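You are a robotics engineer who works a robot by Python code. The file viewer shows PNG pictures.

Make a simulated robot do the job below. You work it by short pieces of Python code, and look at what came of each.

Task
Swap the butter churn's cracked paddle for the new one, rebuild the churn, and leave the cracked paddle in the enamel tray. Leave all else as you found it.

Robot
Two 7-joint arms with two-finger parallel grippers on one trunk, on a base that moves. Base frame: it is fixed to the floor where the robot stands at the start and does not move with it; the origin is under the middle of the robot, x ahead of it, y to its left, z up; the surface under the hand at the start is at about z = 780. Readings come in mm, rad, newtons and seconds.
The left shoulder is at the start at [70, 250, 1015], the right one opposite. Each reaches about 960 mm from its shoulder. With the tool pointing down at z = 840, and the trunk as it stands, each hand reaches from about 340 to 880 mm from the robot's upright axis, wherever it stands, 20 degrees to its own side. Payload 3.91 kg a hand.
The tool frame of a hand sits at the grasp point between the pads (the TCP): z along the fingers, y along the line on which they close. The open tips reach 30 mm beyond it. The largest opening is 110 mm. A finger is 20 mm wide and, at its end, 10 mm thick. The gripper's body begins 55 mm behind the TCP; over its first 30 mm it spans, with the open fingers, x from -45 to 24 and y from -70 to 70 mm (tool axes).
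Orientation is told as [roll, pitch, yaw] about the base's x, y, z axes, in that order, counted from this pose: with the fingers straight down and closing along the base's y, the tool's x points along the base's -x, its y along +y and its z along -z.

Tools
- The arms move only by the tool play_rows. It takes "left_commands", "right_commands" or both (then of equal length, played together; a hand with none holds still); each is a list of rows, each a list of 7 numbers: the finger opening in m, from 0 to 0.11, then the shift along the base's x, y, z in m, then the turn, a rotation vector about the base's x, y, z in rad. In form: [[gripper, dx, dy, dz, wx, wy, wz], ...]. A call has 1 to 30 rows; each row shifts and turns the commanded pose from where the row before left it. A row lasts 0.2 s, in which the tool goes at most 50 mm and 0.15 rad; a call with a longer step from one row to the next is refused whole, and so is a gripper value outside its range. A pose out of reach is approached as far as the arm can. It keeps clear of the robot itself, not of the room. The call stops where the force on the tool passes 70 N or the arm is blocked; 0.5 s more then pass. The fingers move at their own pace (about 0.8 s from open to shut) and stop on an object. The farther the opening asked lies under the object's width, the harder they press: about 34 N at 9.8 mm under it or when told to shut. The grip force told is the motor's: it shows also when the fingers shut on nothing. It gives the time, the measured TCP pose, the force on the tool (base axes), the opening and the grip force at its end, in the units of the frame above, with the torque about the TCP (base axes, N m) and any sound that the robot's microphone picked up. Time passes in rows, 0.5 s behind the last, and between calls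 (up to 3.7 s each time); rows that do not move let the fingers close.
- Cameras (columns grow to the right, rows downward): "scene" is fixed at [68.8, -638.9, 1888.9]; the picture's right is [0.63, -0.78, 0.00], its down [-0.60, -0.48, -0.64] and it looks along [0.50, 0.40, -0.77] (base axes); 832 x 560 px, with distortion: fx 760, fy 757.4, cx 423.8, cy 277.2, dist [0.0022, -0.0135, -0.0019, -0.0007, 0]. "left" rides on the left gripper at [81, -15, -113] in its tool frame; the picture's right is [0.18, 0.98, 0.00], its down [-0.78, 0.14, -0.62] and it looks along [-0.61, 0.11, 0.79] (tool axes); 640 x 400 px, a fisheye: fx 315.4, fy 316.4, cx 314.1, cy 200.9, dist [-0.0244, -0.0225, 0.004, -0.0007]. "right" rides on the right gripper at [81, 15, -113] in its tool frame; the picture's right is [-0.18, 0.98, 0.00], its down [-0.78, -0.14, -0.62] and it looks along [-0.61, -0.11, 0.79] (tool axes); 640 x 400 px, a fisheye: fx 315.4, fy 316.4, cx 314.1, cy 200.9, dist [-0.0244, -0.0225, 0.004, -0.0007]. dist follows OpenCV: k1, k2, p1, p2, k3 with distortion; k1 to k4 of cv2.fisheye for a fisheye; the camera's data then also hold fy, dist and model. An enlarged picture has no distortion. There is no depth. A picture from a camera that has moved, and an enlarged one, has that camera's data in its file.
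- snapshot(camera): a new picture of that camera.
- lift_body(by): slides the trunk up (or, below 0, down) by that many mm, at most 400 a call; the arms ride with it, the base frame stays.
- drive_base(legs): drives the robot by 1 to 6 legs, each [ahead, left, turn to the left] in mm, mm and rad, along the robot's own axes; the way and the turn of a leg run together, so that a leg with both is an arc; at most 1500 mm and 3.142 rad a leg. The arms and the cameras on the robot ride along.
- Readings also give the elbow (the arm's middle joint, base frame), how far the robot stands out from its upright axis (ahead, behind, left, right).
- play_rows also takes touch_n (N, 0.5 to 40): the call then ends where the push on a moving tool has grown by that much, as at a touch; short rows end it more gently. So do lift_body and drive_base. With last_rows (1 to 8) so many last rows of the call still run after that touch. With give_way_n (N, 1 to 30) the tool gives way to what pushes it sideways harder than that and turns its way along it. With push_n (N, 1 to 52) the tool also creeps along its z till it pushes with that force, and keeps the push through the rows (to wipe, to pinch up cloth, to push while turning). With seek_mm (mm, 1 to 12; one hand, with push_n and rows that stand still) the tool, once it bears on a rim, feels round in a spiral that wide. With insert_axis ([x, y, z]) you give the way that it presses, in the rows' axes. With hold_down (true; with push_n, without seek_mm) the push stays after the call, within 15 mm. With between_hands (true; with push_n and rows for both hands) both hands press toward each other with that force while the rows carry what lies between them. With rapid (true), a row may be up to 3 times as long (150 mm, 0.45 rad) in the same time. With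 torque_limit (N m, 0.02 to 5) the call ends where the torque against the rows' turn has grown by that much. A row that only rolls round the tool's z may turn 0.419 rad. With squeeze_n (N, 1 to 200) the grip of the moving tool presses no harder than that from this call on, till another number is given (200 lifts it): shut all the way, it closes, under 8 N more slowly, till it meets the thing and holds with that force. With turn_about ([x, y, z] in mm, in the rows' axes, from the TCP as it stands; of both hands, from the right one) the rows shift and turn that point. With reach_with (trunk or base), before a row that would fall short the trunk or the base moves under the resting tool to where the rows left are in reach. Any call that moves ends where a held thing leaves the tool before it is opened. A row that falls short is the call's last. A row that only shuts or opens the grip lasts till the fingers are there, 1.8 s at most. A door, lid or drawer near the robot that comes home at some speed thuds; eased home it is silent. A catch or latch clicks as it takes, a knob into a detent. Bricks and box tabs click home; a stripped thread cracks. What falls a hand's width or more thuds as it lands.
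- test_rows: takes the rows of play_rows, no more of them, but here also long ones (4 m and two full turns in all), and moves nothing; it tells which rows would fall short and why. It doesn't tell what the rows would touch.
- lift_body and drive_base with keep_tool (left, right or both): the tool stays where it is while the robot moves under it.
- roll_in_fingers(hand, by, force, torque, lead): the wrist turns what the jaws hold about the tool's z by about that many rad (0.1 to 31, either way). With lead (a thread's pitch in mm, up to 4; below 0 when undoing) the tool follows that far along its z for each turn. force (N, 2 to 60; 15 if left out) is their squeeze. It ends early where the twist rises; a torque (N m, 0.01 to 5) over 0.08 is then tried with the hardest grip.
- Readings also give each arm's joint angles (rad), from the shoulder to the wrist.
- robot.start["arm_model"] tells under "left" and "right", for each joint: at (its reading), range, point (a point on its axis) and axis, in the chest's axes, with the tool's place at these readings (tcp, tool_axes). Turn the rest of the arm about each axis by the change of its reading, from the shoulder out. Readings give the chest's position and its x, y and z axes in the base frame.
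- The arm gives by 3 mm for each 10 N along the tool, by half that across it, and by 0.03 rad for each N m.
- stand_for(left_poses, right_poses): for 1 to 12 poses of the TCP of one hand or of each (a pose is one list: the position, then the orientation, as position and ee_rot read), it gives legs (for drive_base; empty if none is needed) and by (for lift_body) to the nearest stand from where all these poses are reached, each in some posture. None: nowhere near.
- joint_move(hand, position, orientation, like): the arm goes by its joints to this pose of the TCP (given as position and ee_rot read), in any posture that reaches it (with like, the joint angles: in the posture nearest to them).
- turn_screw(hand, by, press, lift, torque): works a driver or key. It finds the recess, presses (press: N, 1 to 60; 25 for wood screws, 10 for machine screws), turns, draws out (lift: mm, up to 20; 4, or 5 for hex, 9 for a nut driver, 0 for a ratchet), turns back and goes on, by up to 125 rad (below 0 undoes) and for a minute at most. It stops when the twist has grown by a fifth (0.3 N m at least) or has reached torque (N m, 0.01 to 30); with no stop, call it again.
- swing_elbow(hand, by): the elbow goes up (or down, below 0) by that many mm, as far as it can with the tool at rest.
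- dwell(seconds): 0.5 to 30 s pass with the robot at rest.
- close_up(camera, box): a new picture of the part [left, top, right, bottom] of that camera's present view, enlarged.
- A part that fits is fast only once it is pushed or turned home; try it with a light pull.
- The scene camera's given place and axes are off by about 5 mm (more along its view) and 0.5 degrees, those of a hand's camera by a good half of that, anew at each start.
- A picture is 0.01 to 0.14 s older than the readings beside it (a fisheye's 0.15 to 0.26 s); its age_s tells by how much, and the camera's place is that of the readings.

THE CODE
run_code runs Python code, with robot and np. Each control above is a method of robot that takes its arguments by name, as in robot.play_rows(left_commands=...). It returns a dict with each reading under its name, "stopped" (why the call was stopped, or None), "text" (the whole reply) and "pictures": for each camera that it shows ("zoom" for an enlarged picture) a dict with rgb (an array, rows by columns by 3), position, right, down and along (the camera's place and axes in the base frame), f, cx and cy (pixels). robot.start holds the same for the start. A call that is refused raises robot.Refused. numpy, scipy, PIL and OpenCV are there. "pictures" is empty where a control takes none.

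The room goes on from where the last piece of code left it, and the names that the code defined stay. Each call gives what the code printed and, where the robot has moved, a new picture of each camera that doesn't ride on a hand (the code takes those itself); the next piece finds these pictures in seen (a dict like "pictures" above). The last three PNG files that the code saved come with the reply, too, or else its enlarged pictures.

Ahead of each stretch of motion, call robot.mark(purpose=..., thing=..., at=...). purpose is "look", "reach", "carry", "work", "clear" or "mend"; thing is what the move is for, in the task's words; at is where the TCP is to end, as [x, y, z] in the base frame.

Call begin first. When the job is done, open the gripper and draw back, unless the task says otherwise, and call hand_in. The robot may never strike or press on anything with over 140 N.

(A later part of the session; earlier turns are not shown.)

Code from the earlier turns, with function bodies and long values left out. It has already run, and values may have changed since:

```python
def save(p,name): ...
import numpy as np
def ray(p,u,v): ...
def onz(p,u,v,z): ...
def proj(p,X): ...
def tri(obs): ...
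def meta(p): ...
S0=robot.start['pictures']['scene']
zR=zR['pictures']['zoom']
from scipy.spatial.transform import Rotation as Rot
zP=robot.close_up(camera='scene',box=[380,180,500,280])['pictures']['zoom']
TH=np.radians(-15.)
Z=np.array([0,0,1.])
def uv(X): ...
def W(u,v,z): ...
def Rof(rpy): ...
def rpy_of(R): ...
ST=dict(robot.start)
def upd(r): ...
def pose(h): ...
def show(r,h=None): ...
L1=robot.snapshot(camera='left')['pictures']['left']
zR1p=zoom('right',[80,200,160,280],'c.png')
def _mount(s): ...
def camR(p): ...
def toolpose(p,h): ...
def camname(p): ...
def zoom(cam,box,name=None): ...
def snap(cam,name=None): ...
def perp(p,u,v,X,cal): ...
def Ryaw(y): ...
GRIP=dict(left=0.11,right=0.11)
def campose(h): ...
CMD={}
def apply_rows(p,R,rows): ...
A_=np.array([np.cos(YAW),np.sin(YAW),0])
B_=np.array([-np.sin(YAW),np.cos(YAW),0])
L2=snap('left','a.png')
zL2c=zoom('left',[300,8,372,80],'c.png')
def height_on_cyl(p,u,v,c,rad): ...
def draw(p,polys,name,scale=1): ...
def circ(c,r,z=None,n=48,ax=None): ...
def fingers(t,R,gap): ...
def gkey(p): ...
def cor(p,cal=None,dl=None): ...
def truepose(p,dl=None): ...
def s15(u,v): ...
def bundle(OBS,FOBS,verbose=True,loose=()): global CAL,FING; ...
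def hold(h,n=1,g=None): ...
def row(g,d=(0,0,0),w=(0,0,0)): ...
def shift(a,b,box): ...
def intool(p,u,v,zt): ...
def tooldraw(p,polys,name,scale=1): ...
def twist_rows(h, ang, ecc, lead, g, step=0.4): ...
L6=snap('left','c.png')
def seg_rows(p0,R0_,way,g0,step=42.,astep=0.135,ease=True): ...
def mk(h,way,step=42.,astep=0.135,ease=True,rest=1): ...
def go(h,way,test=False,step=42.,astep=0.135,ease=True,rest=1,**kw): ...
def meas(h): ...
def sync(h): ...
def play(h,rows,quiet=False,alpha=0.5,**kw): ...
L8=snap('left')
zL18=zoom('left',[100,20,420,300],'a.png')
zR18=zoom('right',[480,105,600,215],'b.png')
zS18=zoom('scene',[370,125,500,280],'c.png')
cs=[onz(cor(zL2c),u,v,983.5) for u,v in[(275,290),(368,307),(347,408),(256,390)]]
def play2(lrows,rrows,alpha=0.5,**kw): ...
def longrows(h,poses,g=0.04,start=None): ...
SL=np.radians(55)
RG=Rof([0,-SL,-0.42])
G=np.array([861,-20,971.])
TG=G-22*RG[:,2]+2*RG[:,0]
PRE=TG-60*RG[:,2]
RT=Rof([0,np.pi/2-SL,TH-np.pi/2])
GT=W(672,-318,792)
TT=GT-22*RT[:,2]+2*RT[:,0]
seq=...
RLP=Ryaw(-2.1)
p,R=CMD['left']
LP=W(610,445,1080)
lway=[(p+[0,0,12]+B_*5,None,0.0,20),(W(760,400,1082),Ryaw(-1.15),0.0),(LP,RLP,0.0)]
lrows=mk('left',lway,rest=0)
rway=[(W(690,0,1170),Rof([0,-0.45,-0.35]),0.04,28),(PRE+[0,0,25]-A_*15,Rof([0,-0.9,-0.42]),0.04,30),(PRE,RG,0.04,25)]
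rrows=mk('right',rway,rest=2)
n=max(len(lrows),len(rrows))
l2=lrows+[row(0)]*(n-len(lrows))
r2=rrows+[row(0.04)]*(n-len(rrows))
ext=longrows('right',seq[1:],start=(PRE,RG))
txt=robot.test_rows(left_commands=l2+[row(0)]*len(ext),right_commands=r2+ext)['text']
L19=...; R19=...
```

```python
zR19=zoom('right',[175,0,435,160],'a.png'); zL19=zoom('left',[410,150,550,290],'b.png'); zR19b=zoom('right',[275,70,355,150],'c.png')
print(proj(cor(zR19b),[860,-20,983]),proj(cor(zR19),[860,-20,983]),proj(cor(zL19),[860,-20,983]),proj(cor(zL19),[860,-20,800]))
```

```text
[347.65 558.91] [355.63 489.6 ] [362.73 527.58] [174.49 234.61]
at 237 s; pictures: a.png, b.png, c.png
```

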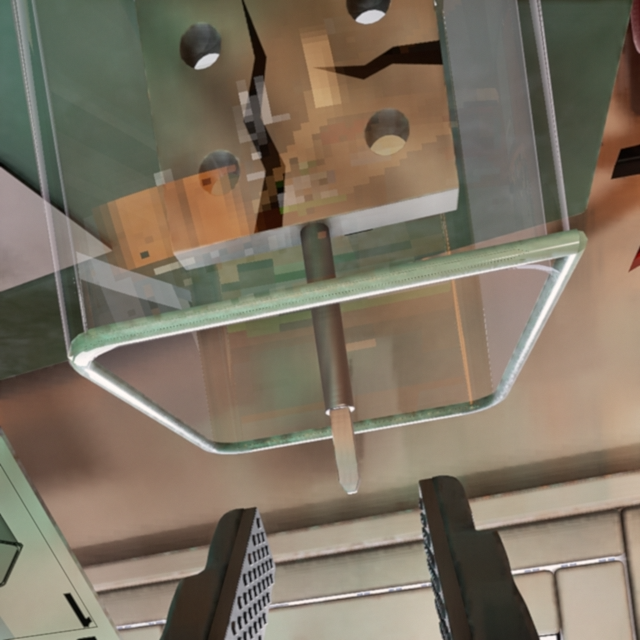

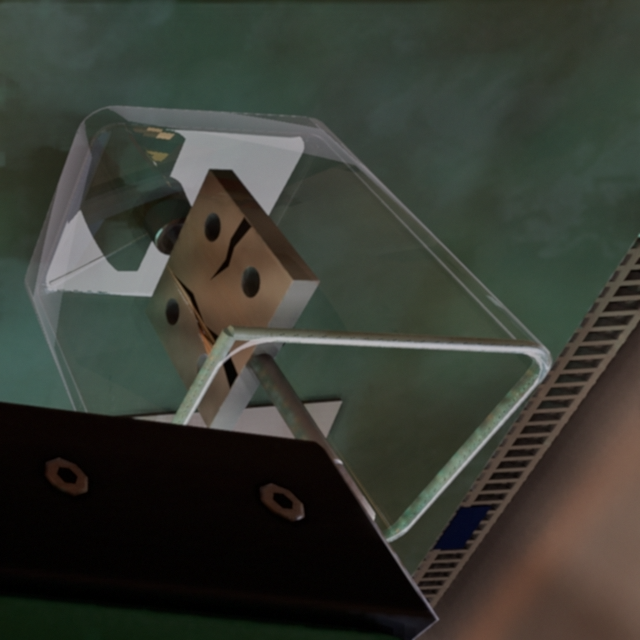

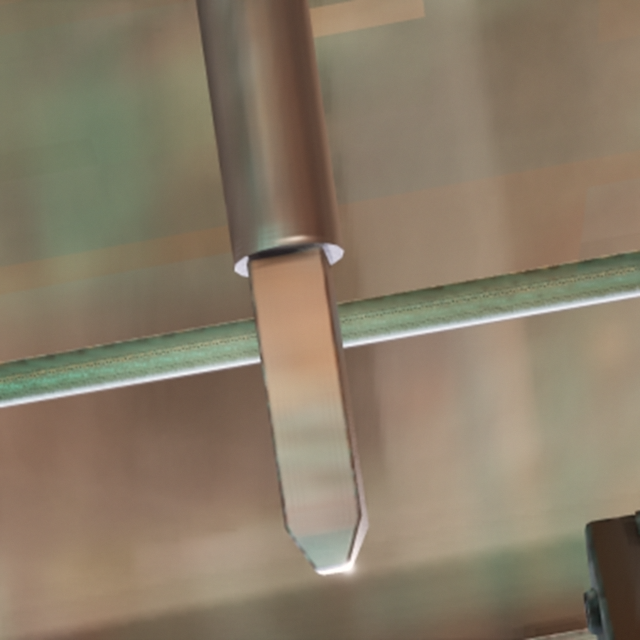

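```python
def T2(*o):
    X,e=tri([(cor(p),u,v) for p,u,v in o]); return X,e
sh,e=T2((zR19b,289,262),(zL19,336,466)); print('shoulder',sh,e)
sb,e=T2((zR19,315,229),(zL19,257,362)); print('shaft base',sb,e)
print('blade top corner front-left',T2((zR19,457,188),(zL19,295,280)),'back-left',T2((zR19,459,209),(zL19,320,281)))
o,d=ray(cor(zR19b),336,570); s=((sh-o)@A_)/(d@A_); print('tip',o+s*d)
def onplane(p,u,v,X,n):
    o,d=ray(cor(p),u,v); return o+d*((X-o)@n)/(d@n)
print('round dia',np.linalg.norm(onplane(zR19b,234,269,sh,A_)-onplane(zR19b,343,254,sh,A_)),'square',np.linalg.norm(onplane(zR19b,268,400,sh-3*A_,A_)-onplane(zR19b,344,390,sh-3*A_,A_)),'taper start',onplane(zR19b,322,528,sh-3*A_,A_))
print('blade corners',onplane(zR19,174,252,sh-7*A_,A_),onplane(zR19,457,188,sh-7*A_,A_))
print('blade bottom',T2((zL19,209,171),(zL19,209,171)) if 0 else onplane(zL19,209,171,sb-7*A_,A_))
print('socket scene',[onz(cor(zP),345,307,z) for z in (798,802,806)])
zL19b=zoom('left',[435,170,475,210],'a.png')
```

```text
shoulder [865.54 -24.14 953.21] [0.71, 0.71]
shaft base [860.71 -21.38 893.88] [0.16, 0.16]
blade top corner front-left (array([876.8 ,  23.97, 892.82]), [0.01, 0.01]) back-left (array([886.11,  21.15, 894.09]), [0.05, 0.05])
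tip [865.47 -24.31 982.8 ]
round dia 10.323749057131888 square 7.108531600521126 taper start [862.52 -23.54 979.23]
blade corners [839.08 -65.84 892.1 ] [879.25  23.32 891.32]
blade bottom [874.58  26.43 811.59]
socket scene [array([861.09, -14.49, 798.  ]), array([858.17, -16.79, 802.  ]), array([855.26, -19.09, 806.  ])]
at 237 s; pictures: a.png
```

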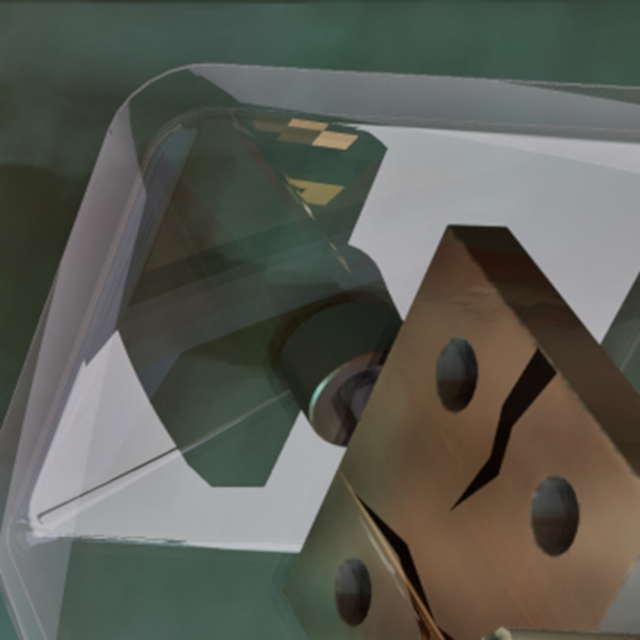

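```python
zL19c=zoom('left',[465,215,515,275])
C0=np.array([859.6,-19.8,0])
def shaftlines(p,a,b,r):
    q=cor(p); ax=(b-a)/np.linalg.norm(b-a); out=[]
    v=a-q['position']; n=np.cross(ax,v); n/=np.linalg.norm(n)
    return [[a+n*r,b+n*r],[a-n*r,b-n*r]]
polys=[]
for dA in (0,7):
    s_=onplane(zR19b,289,262,C0+A_*dA,A_); b_=onplane(zR19,315,229,C0+A_*dA*0.6,A_); print(dA,s_,b_)
    polys+=shaftlines(zL19c,b_,s_,5)+[circ(s_,5)]
draw(zL19c,polys,'a.png',1.5)
```

```text
0 [859.05 -21.02 955.9 ] [859.27 -20.53 894.69]
7 [865.22 -24.37 953.9 ] [862.98 -22.53 892.25]
at 237 s; pictures: a.png
```

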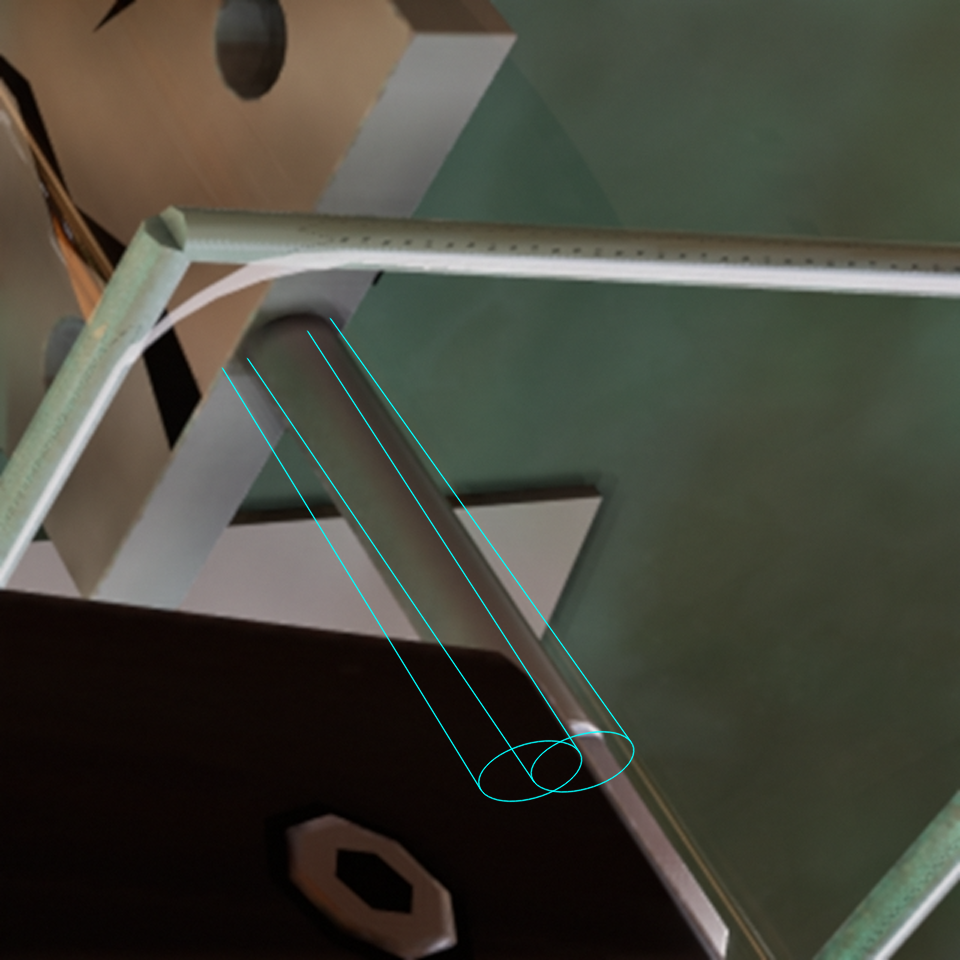

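```python
G=np.array([862,-22.6,972.]); TG=G-22*RG[:,2]+2*RG[:,0]
r=go('right',[(TG,RG,0.03)],step=25,rest=2)
zR20=zoom('right',[255,90,385,220]); t,R=truepose(zR20)
tooldraw(zR20,[[[-2,0,22]],[np.array([-2,0,22])+R.T@Z*11,np.array([-2,0,22])-R.T@Z*17]],'a.png',1.5)
zL20=zoom('left',[455,205,535,285]); draw(zL20,fingers(t,R,r['right_finger_gap']),'b.png',1.5)
```

```text
t 238.8 stopped: None
  right p [845.4 -14.7 983.1] rot [0.0, -0.964, -0.42] F [-0.3 -0.4  0.1] T [-0.03, -0.02, 0.02] gap 30.3 gf 0.1 q [1.59, -0.26, -2.0, 1.34, -2.41, 1.45, -1.14]
  > right joints allow a turn about the tool's z of: [4.363, -1.92]
  meas [845.08 -14.96 983.14] [-0.0007, -0.964, -0.4215]  minus cmd [ 0.59 -0.17  0.16] [-0.002, -0.0035, -0.0021]
at 239 s; pictures: scene, a.png, b.png
```

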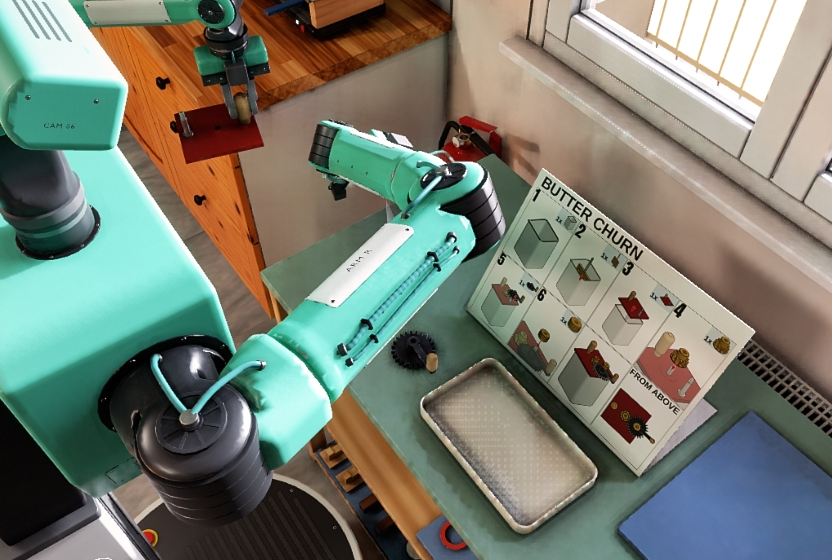

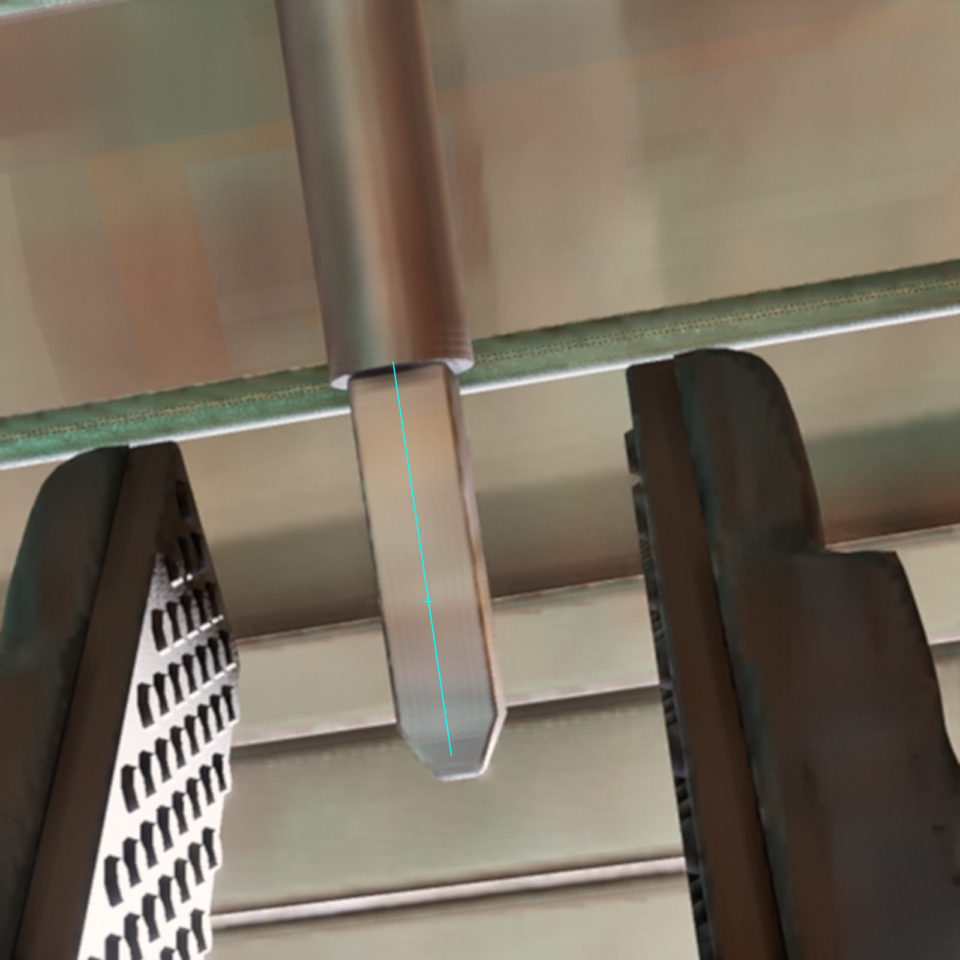

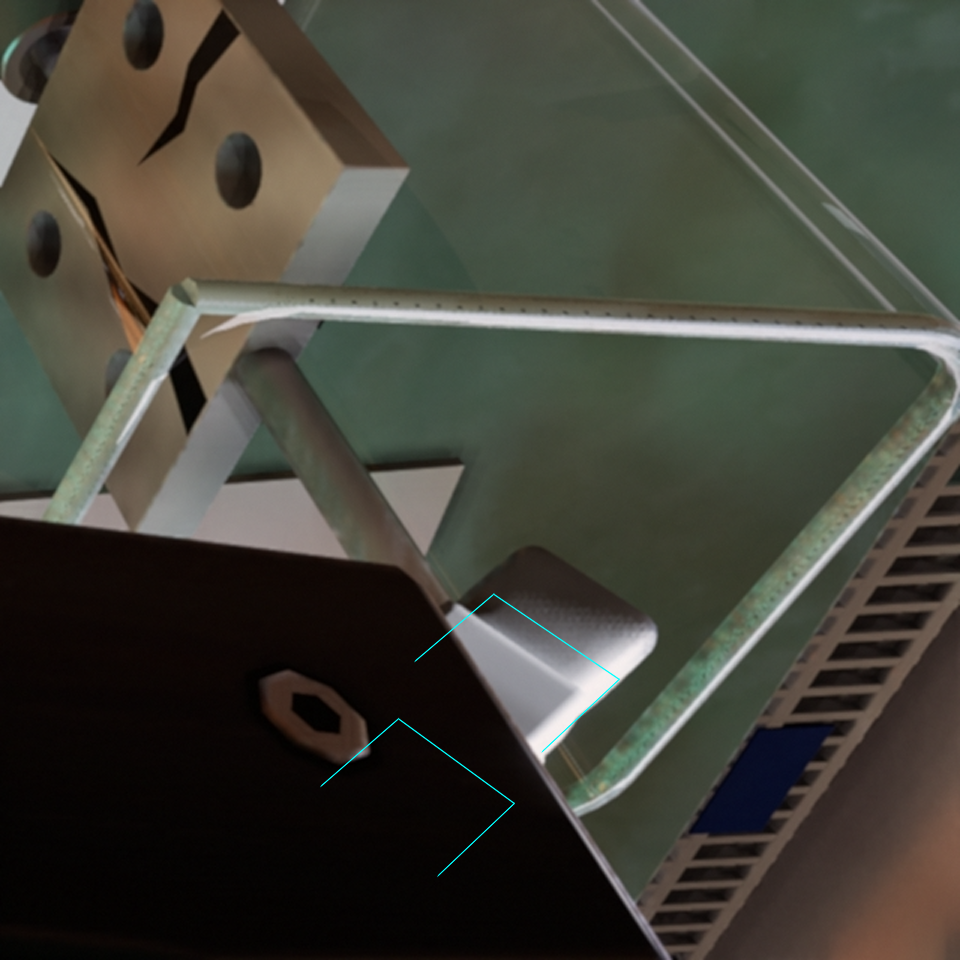

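```python
S19=snap('scene'); zT=zoom('scene',[410,345,610,545],'c.png')
r=play('right',[row(0.0,B_*0.4),row(0.0),row(0.0)],alpha=0.3)
PAD_REF=dict(pose=meas('right'),z=zoom('right',[255,90,385,220]))
robot.mark(purpose='carry',thing='cracked paddle to the enamel tray',at=[float(x) for x in TT])
r=play('right',[row(0,(0,0,4)),row(0,(0,0,8)),row(0,(0,0,10))],touch_n=6)
if not r['stopped']:
    p,R=CMD['right']
    r=go('right',[(p+[0,0,163],None,0.0)],step=30,rest=1)
zR21=zoom('right',[200,0,420,220],'a.png'); zL21=zoom('left',[420,150,560,290],'b.png')
```

```text
t 239.7 stopped: None
  right p [844.  -15.5 983.4] rot [0.0, -0.966, -0.42] F [ 0.  -1.1 -0.1] T [0.0, -0.12, 0.0] gap 6.3 gf 34.5 q [1.59, -0.26, -2.0, 1.34, -2.41, 1.45, -1.14]
  > right joints allow a turn about the tool's z of: [4.363, -1.92]
  meas [844.37 -15.14 983.44] [-0.0009, -0.9657, -0.4208]  minus cmd [-0.59 -0.64  0.39] [-0.0019, -0.0033, -0.0005]
t 241.0 stopped: None
  right p [ 844.7  -14.1 1004.2] rot [-0.006, -0.962, -0.418] F [ 0.5 -0.6 -0.9] T [0.04, 0.04, -0.02] gap 6.3 gf 34.1 q [1.62, -0.26, -1.97, 1.36, -2.38, 1.47, -1.16]
  > right joints allow a turn about the tool's z of: [4.538, -1.92]
  meas [ 844.18  -13.78 1004.14] [-0.0065, -0.9621, -0.4176]  minus cmd [-0.6   0.91 -1.04] [-0.0027, 0.0023, -0.0018]
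t 242.7 stopped: None
  right p [ 844.3  -10.9 1168.4] rot [-0.004, -0.962, -0.418] F [-1.1  0.2 -0.8] T [0.04, 0.03, 0.01] gap 6.3 gf 33.4 q [1.85, -0.21, -1.77, 1.41, -2.21, 1.56, -1.34]
  > right joints allow a turn about the tool's z of: [4.712, -1.745]
  meas [ 844.78  -10.75 1168.74] [-0.0018, -0.9627, -0.4199]  minus cmd [0.3  3.49 1.09] [0.0008, -0.0005, 0.0007]
at 243 s; pictures: scene, c.png, a.png, b.png
```

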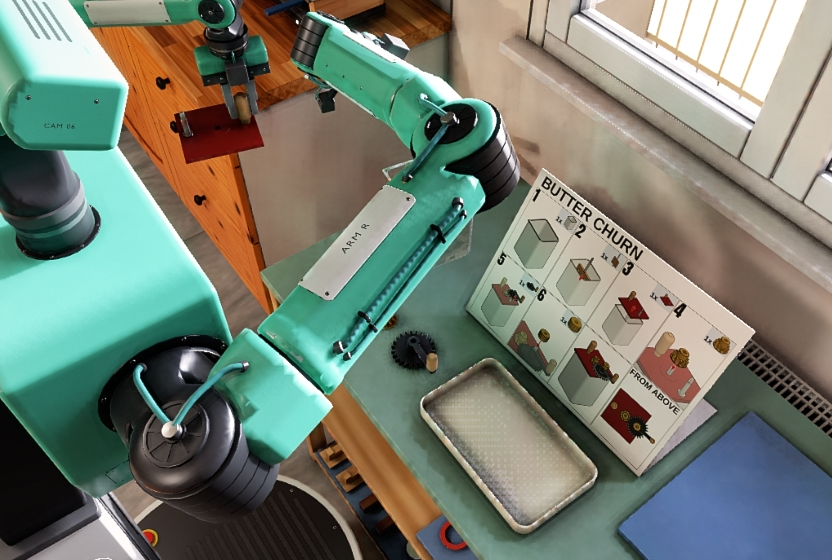

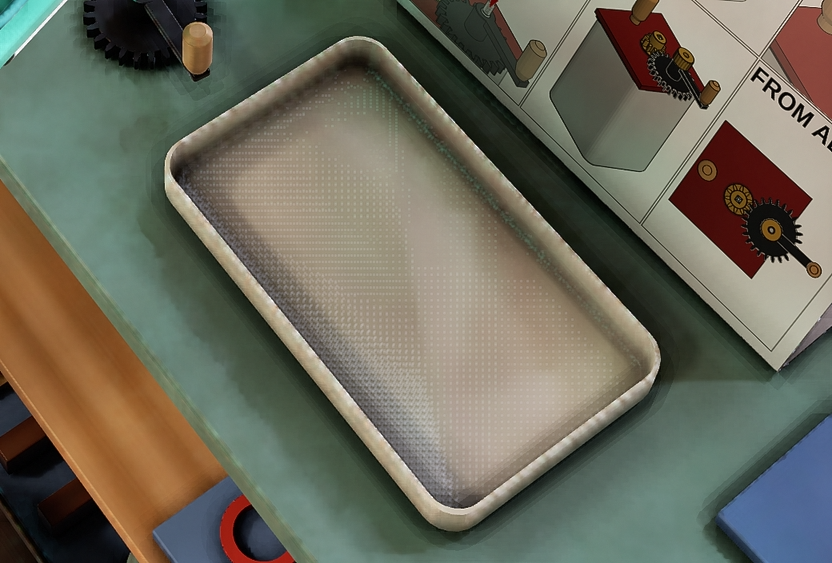

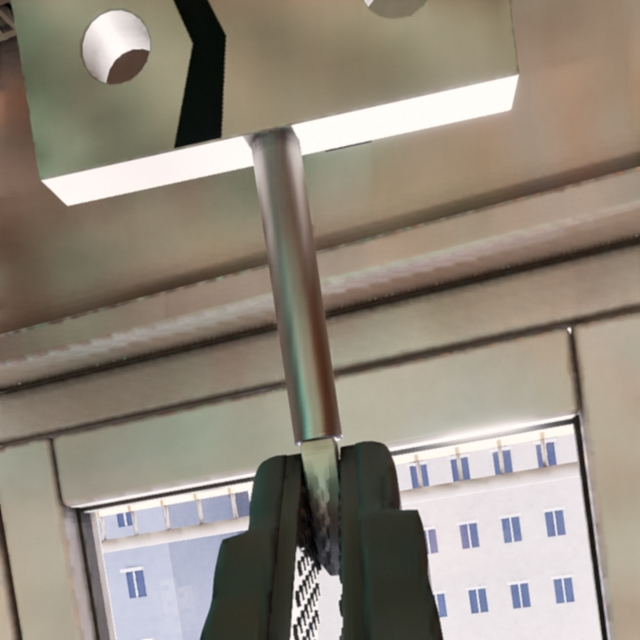

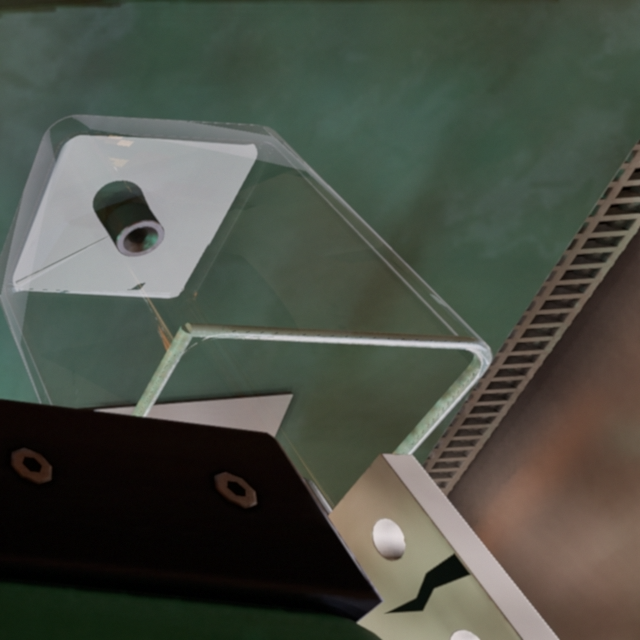

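```python
zL21b=zoom('left',[435,170,475,210])
for z in (805,):
    for u,v in [(182,143),(340,44),(384,52),(650,338),(652,378),(478,508),(432,506),(171,178)]: print(uv(onz(cor(zT),u,v,z)))
print('floor edge',uv(onz(cor(zT),500,222,783)),uv(onz(cor(zT),270,120,783)))
p,R=CMD['right']; GL=np.array([-2,0,22.]); dirT=RG.T@(-Z); print(dirT)
def padpts(p,R):
    g=p+R@GL; d=R@dirT; y=R[:,1]
    return dict(foot=g+d*184,c1=g+d*160+y*49,c2=g+d*160-y*49,g=g)
def tcp_for(g,R): return g-R@GL
INC=np.radians(4)
RT=Rof([0,np.pi/2-SL-INC,TH-np.pi/2]); GT=W(673,-312,812)
R2=Rof([0,-0.72,-0.85]);R3=Rof([0,-0.05,-1.55]); R4=Rof([0,0.36,TH-np.pi/2])
way=[(tcp_for(W(720,60,1150),R2),R2,0.0),(tcp_for(W(673,-215,1030),R3),R3,0.0),(tcp_for(W(673,-303,885),R4),R4,0.0),(tcp_for(GT,RT),RT,0.0,25)]
rows=go('right',way,test=True)
pp,RR=CMD['right']
for rw in rows:
    pp,RR=apply_rows(pp,RR,[rw]); k=padpts(pp,RR); print(uv(k['g']).round(0),uv(k['foot']).round(0),uv(k['c1']).round(0),uv(k['c2']).round(0),'wrist',uv(pp-190*RR[:,2]).round(0))
```

```text
[614.87 -87.17 805.  ]
[733.48 -88.38 805.  ]
[ 751.34 -108.67  805.  ]
[ 749.27 -339.03  805.  ]
[ 733.58 -356.57  805.  ]
[ 609.33 -354.81  805.  ]
[ 590.68 -339.78  805.  ]
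[ 595.85 -102.18  805.  ]
floor edge [ 740.81 -229.21  783.  ] [675.05 -95.32 783.  ]
[0.82 0.   0.57]
21 rows every row is in reach
[ 823.  185. 1156.] [818. 187. 972.] [829. 235. 997.] [809. 139. 996.] wrist [ 656.  221. 1281.]
[ 796.  152. 1155.] [782. 158. 971.] [799. 204. 996.] [769. 111. 995.] wrist [ 639.  201. 1289.]
[ 769.  118. 1153.] [746. 131. 971.] [768. 174. 995.] [729.  84. 994.] wrist [ 625.  179. 1296.]
[ 741.   85. 1151.] [710. 104. 971.] [738. 144. 995.] [690.  59. 994.] wrist [ 612.  157. 1303.]
[ 718.   51. 1146.] [680.  79. 968.] [713. 115. 992.] [657.  35. 991.] wrist [ 605.  129. 1307.]
[ 712.   13. 1129.] [668.  58. 957.] [705.  89. 981.] [642.  15. 977.] wrist [ 615.   88. 1302.]
[ 706.  -25. 1113.] [657.  37. 947.] [698.  63. 971.] [628.  -5. 966.] wrist [ 624.   45. 1296.]
[ 699.  -62. 1096.] [648.  16. 938.] [693.  37. 962.] [616. -24. 956.] wrist [ 634.    0. 1288.]
[ 693. -100. 1080.] [641.  -5. 931.] [689.  10. 953.] [607. -44. 948.] wrist [ 644.  -46. 1279.]
[ 686. -136. 1064.] [636. -26. 925.] [686. -18. 946.] [599. -63. 941.] wrist [ 653.  -94. 1269.]
[ 680. -173. 1048.] [633. -49. 921.] [685. -46. 939.] [594. -83. 936.] wrist [ 661. -144. 1257.]
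[ 674. -210. 1032.] [632. -72. 917.] [685. -76. 933.] [ 591. -104.  932.] wrist [ 669. -196. 1244.]
[ 673. -233. 1000.] [639. -82. 900.] [691. -91. 913.] [ 596. -113.  912.] wrist [ 672. -238. 1212.]
[ 673. -254.  966.] [648. -92. 881.] [ 700. -106.  893.] [ 603. -121.  891.] wrist [ 674. -279. 1176.]
[ 673. -274.  932.] [ 658. -104.  863.] [ 709. -122.  872.] [ 611. -131.  871.] wrist [ 674. -320. 1139.]
[ 673. -295.  898.] [ 669. -119.  846.] [ 718. -141.  853.] [ 620. -143.  852.] wrist [ 674. -361. 1099.]
[ 673. -305.  870.] [ 673. -125.  831.] [ 722. -148.  836.] [ 624. -148.  836.] wrist [ 673. -385. 1066.]
[ 673. -308.  846.] [ 673. -126.  818.] [ 722. -150.  822.] [ 624. -150.  822.] wrist [ 673. -399. 1038.]
[ 673. -311.  823.] [ 673. -128.  805.] [ 722. -151.  807.] [ 624. -151.  807.] wrist [ 673. -413. 1008.]
[ 673. -312.  812.] [ 673. -128.  799.] [ 722. -152.  801.] [ 624. -152.  801.] wrist [ 673. -419.  995.]
[ 673. -312.  812.] [ 673. -128.  799.] [ 722. -152.  801.] [ 624. -152.  801.] wrist [ 673. -419.  995.]
at 243 s; pictures: scene, 244_zoom.png
```

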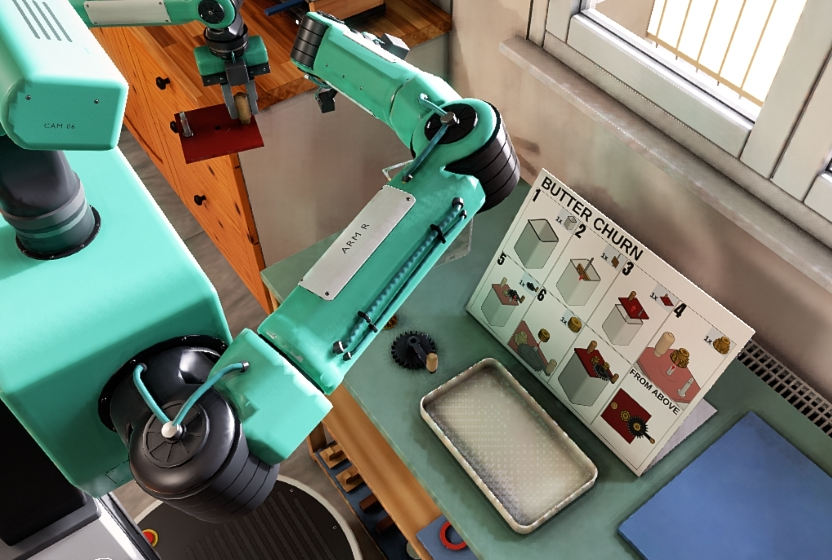

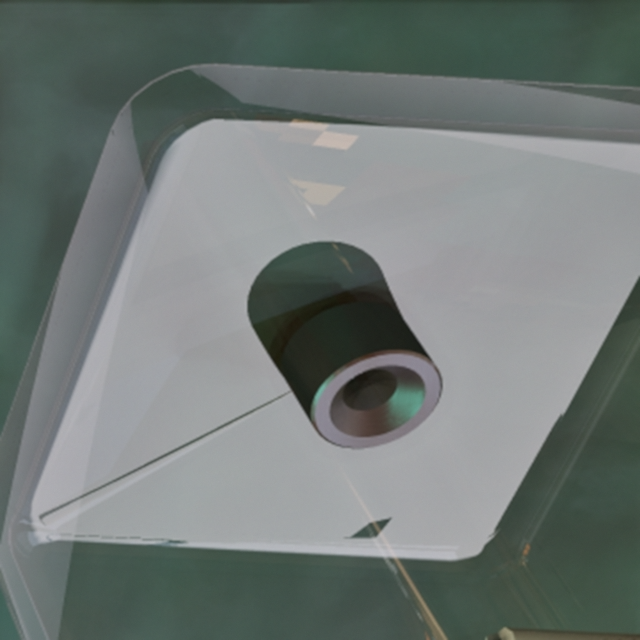

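```python
GT=W(672,-308,812)
way=[(tcp_for(W(720,60,1150),R2),R2,0.0),(tcp_for(W(673,-215,1030),R3),R3,0.0),(tcp_for(W(672,-303,885),R4),R4,0.0),(tcp_for(GT,RT),RT,0.0,25)]
r=go('right',way,rest=1)
R22=snap('right','a.png'); zR22=zoom('right',[220,0,420,220],'b.png'); zT2=zoom('scene',[410,345,610,545],'c.png')
```

```text
t 247.8 stopped: None
  right p [ 569.6 -481.9  831.5] rot [-0.001, 0.54, -1.839] F [ 0.3  0.4 -1.7] T [-0.19, 0.09, -0.01] gap 6.3 gf 34.1 q [1.28, 1.18, -1.87, 1.77, -1.21, 0.79, -1.29]
  > right joints allow a turn about the tool's z of: [4.538, -1.745]
  meas [ 568.92 -482.03  832.37] [-0.0021, 0.5392, -1.8396]  minus cmd [ 2.03 -1.31  0.49] [-0.0013, 0.0022, -0.0059]
at 248 s; pictures: scene, a.png, b.png, c.png
```

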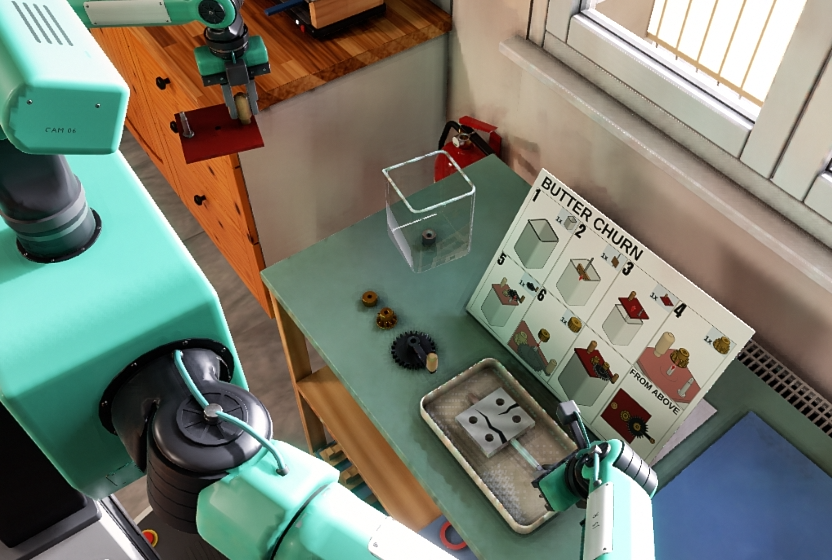

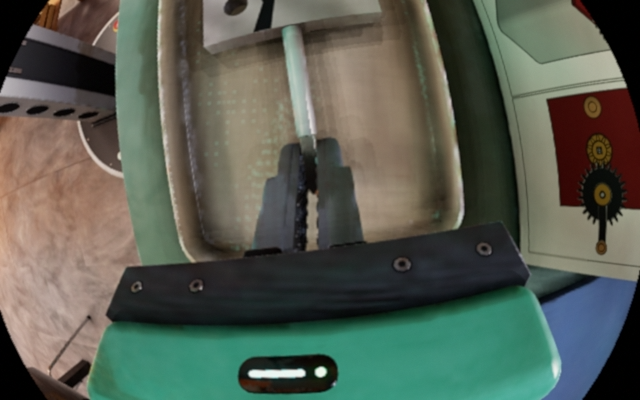

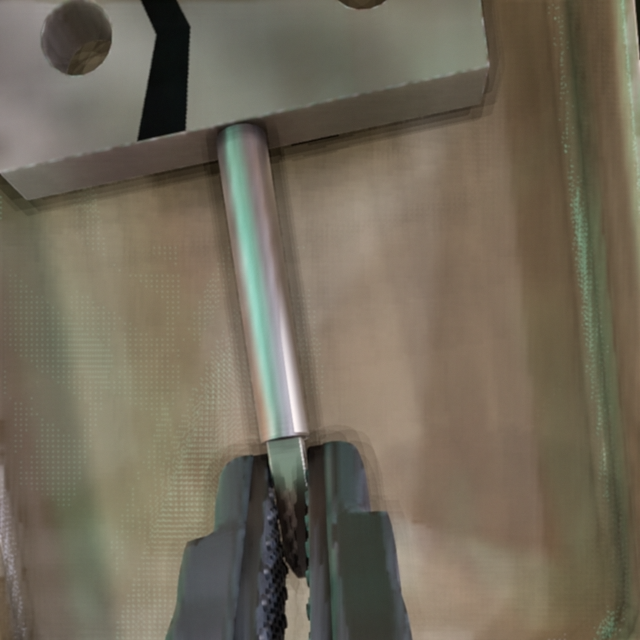

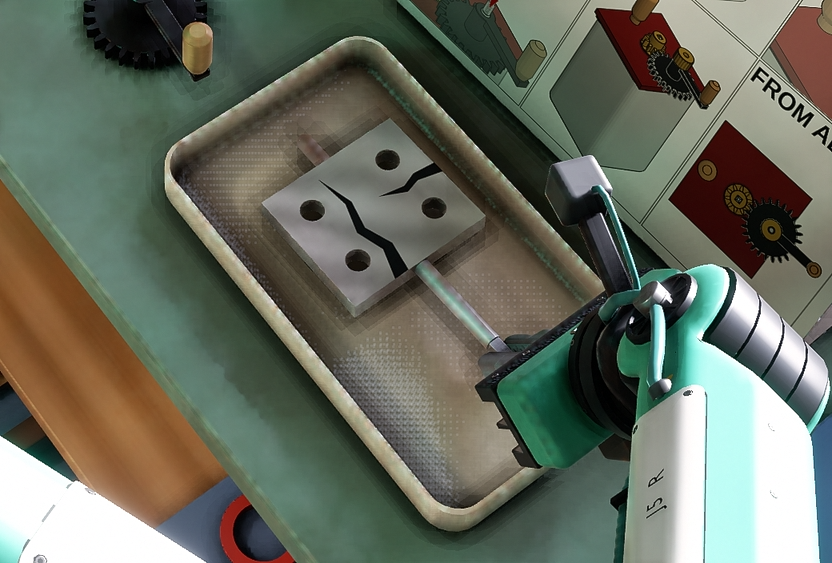

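```python
zJ=zoom('scene',[370,140,490,280],'a.png'); zJs=zoom('scene',[405,220,455,255],'b.png')
r=play('right',[row(0,(0,0,-3))]*6,touch_n=2.0)
zT3=zoom('scene',[440,370,570,500],'c.png')
p,R=CMD['right']; print({k:uv(v) for k,v in padpts(p,R).items()})
```

```text
t 249.7 stopped: stopped in row 6 (right hand): the force on the tool changed by as much as was asked; the commanded pose now lies on the row's line, as far along as the tool got
  right p [ 568.2 -483.7  817.4] rot [-0.003, 0.543, -1.84] F [-0.4  0.6 -0.8] T [-0.05, 0.06, 0.01] gap 6.3 gf 34.0 q [1.25, 1.17, -1.87, 1.74, -1.2, 0.77, -1.32]
  > right joints allow a turn about the tool's z of: [4.538, -1.745]
  > stopped in row 6 (right hand): the force on the tool changed by as much as was asked; the commanded pose now lies on the row's line, as far along as the tool got
  meas [ 567.7  -483.73  817.39] [-0.0024, 0.5432, -1.8395]  minus cmd [-0.21 -2.35  3.26] [0.0033, 0.0003, -0.0027]
{'foot': array([ 674.58, -127.08,  785.08]), 'c1': array([ 723.45, -151.3 ,  786.6 ]), 'c2': array([ 625.45, -150.75,  786.8 ]), 'g': array([ 673.57, -310.66,  797.52])}
at 250 s; pictures: scene, a.png, b.png, c.png
```

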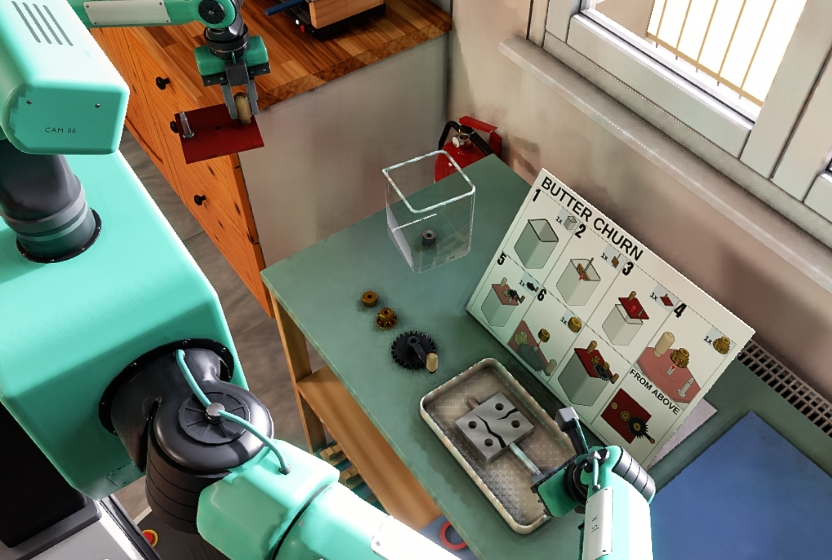

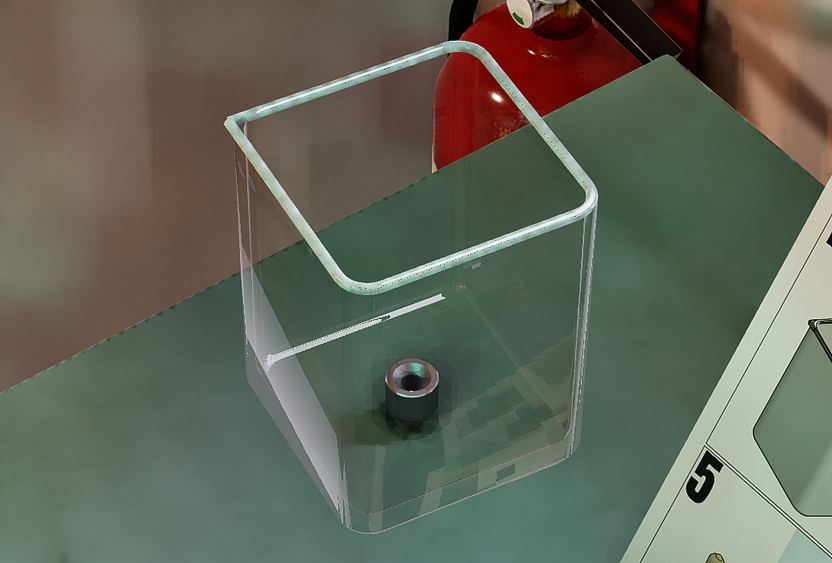

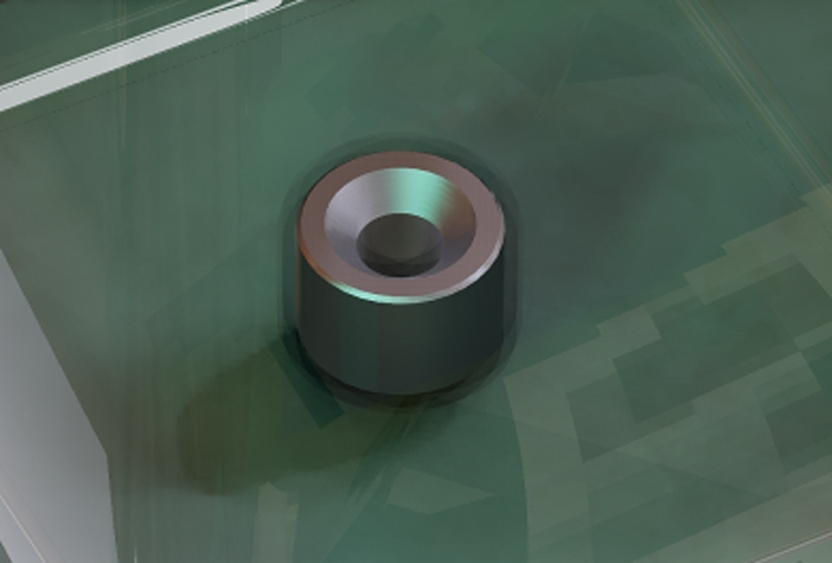

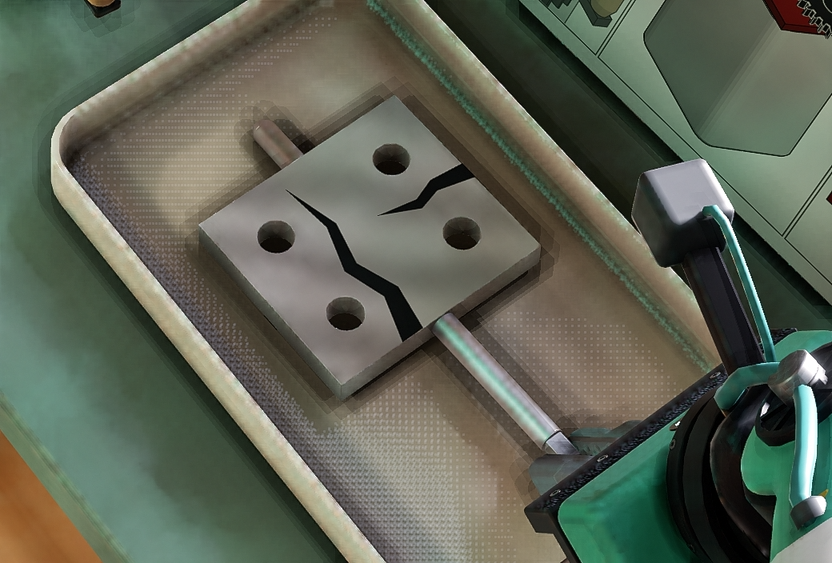

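```python
SOCK,e=T2((zJs,401,224),(zL21b,378,401)); print('socket top',SOCK,e)
NP,e=T2((zR,107,229),(zR1p,166,491)); print('new tip',NP,e,uv(NP))
c=[onz(cor(zR1p),u,v,NP[2]-89.5) for u,v in[(196,349),(370,318),(384,335),(212,364)]]
print(np.array(c),np.mean(c,0),np.linalg.norm(c[1]-c[0]),np.degrees(np.arctan2(*(c[1]-c[0])[[1,0]])),np.degrees(np.arctan2(*(c[2]-c[3])[[1,0]])))
print('elbows',uv(np.array(ST['left_elbow'])),uv(np.array(ST['right_elbow'])),ST['stands out'],ST['robot x, y, heading'])
print('chair',uv(onz(cor(L19),100,90,900)),uv(onz(cor(L19),100,90,450)),uv(onz(cor(L6),552,163,900)),uv(onz(cor(L6),552,163,450)))
print('chair tri',uv(T2((L19,103,88),(L6,550,163))[0]),T2((L19,103,88),(L6,550,163))[1])
zJ_obs=[(232,121),(455,46),(590,200),(362,288)]
rim=dict(left=[(262,110),(430,53)],far=[(500,75),(580,180)],right=[(560,221),(400,281)],near=[(330,265),(245,140)])
for k,v in rim.items():
    a,b=[onz(cor(zJ),u,w,948) for u,w in v]; print(k,(a-SOCK)@A_,(a-SOCK)@B_,(b-SOCK)@A_,(b-SOCK)@B_)
```

```text
socket top [861.48 -19.07 803.78] [0.86, 0.86]
new tip [  752.84 -1002.92   986.73] [0.41, 0.41] [ 986.76 -773.89  986.73]
[[  738.52 -1052.67   897.23]
 [  760.71  -957.83   897.23]
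 [  772.07  -961.79   897.23]
 [  749.31 -1055.51   897.23]] [  755.15 -1006.95   897.23] 97.39592183222416 76.82748849451279 76.35017963024129
elbows [ 315.14  668.03 1236.6 ] [ 408.81 -593.   1178.2 ] [549.0, 290.0, 723.0, 687.0] [188.7, -26.5, -0.279]
chair [364.52 481.79 900.  ] [-18.56 408.88 450.  ] [563.28 217.6  900.  ] [ 81.01 494.44 450.  ]
chair tri [134.54 441.23 549.95] [43.99, 43.99]
left -47.83727851654157 59.891037936520135 38.629514340347555 59.69788567727428
far 60.37843352031608 31.448586869128846 58.9556575338252 -46.52031100393431
right 38.25950853259853 -65.34373067362016 -41.67289188453324 -66.27201864422786
near -64.39839958977493 -43.68669618298421 -63.32942750758698 45.286106091798096
at 250 s; pictures: none, as the robot has not moved
```

```python
X,e=T2((S0,503,47),(R19,488,137)); print('sill end',uv(X),e)
p,R=CMD['right']
robot.mark(purpose='clear',thing='cracked paddle',at=[float(x) for x in W(640,-520,1110)])
way=[(p-R[:,2]*25+[0,0,15],None,0.03,25),(W(660,-400,960),Rof([0,0.28,-1.3]),0.03),(W(640,-520,1110),Ryaw(-0.584),0.03)]
rows=[row(0.03),row(0.03)]+mk('right',way,rest=0)
print(len(rows),robot.test_rows(right_commands=rows)['text'])
r=play('right',rows)
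zT4=zoom('scene',[410,345,610,545],'a.png')
R23=snap('right','b.png'); L23=snap('left','c.png')
```

```text
sill end [1194.28  428.18  965.47] [2.29, 2.29]
15 every row is in reach
t 253.5 stopped: None
  right p [ 484.8 -667.8 1108.1] rot [-0.001, -0.001, -0.581] F [ 0.   0.  -0.6] T [0.02, -0.01, -0.01] gap 30.6 gf 0.0 q [1.72, 1.52, -1.57, 1.89, -1.52, 1.7, -2.47]
  > right joints allow a turn about the tool's z of: [5.411, -0.524]
  meas [ 484.5  -667.79 1108.45] [-0.001, -0.0005, -0.5804]  minus cmd [ 0.89  0.13 -1.55] [-0.0011, 0.0002, 0.0036]
at 254 s; pictures: scene, a.png, b.png, c.png
```

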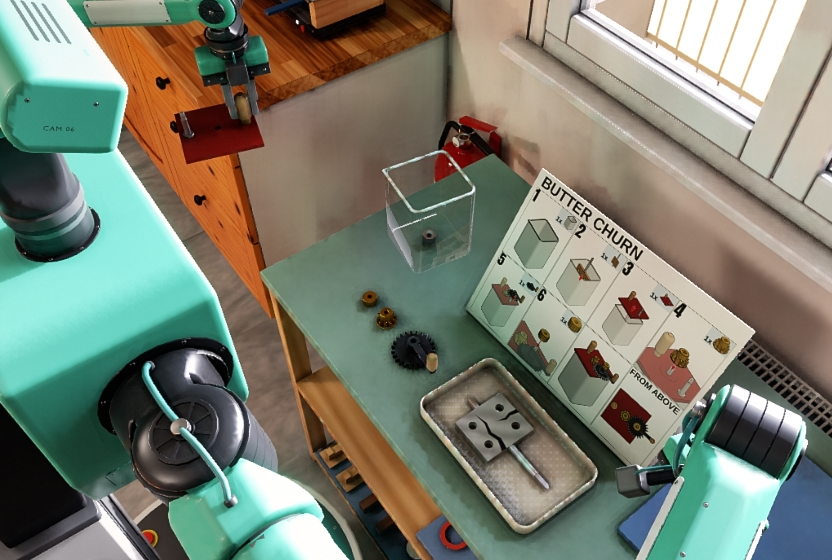

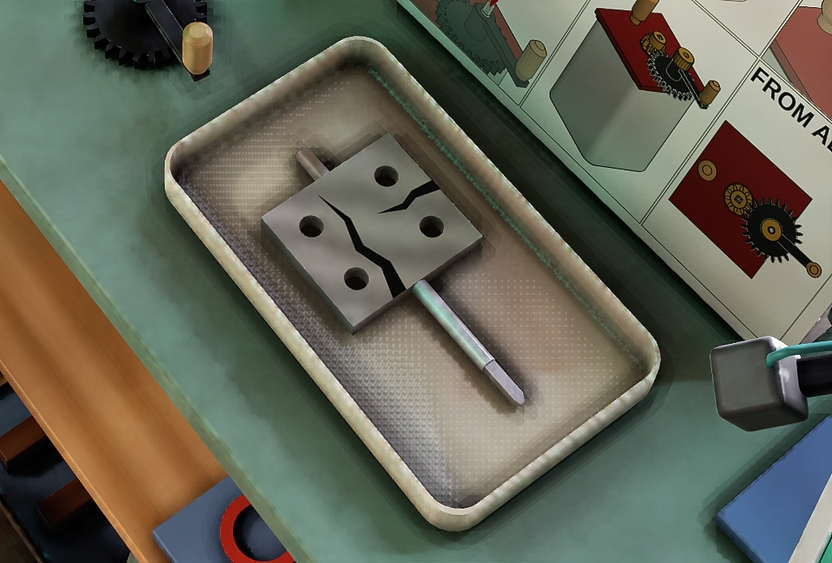

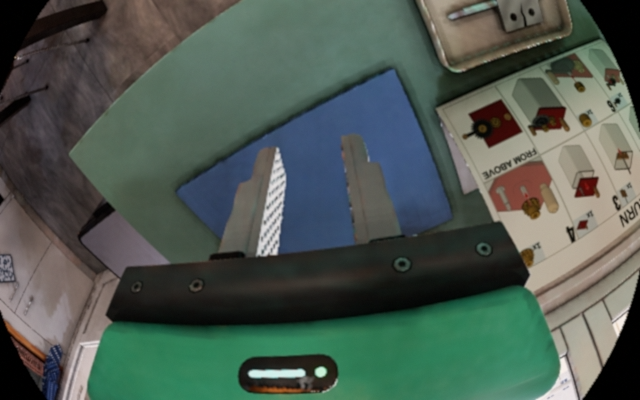

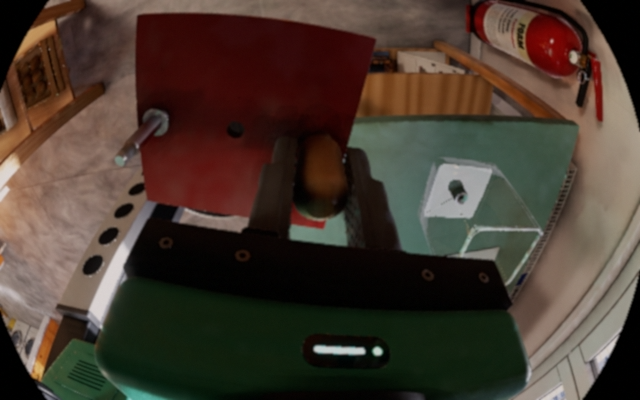

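```python
for u,v in[(105,8),(88,42),(48,88),(90,20),(130,40),(200,0)]: print((u,v),uv(onz(cor(R23),u,v,0)).round(0))
for u,v in[(87,213),(137,220),(112,250),(80,250)]: print('L2',(u,v),uv(onz(cor(L2|{'cam':'left'}),u,v,0)).round(0))
za=zoom('right',[0,0,200,170],'a.png'); save(L8,'b.png')
```

```text
(105, 8) [   56. -1223.     0.]
(88, 42) [  113. -1401.     0.]
(48, 88) [   75. -1807.     0.]
(90, 20) [   35. -1324.     0.]
(130, 40) [  278. -1207.     0.]
(200, 0) [ 348. -854.    0.]
L2 (87, 213) [-608. -819.    0.]
L2 (137, 220) [-200. -853.    0.]
L2 (112, 250) [ -541. -1142.     0.]
L2 (80, 250) [ -907. -1190.     0.]
at 254 s; pictures: a.png, b.png
```

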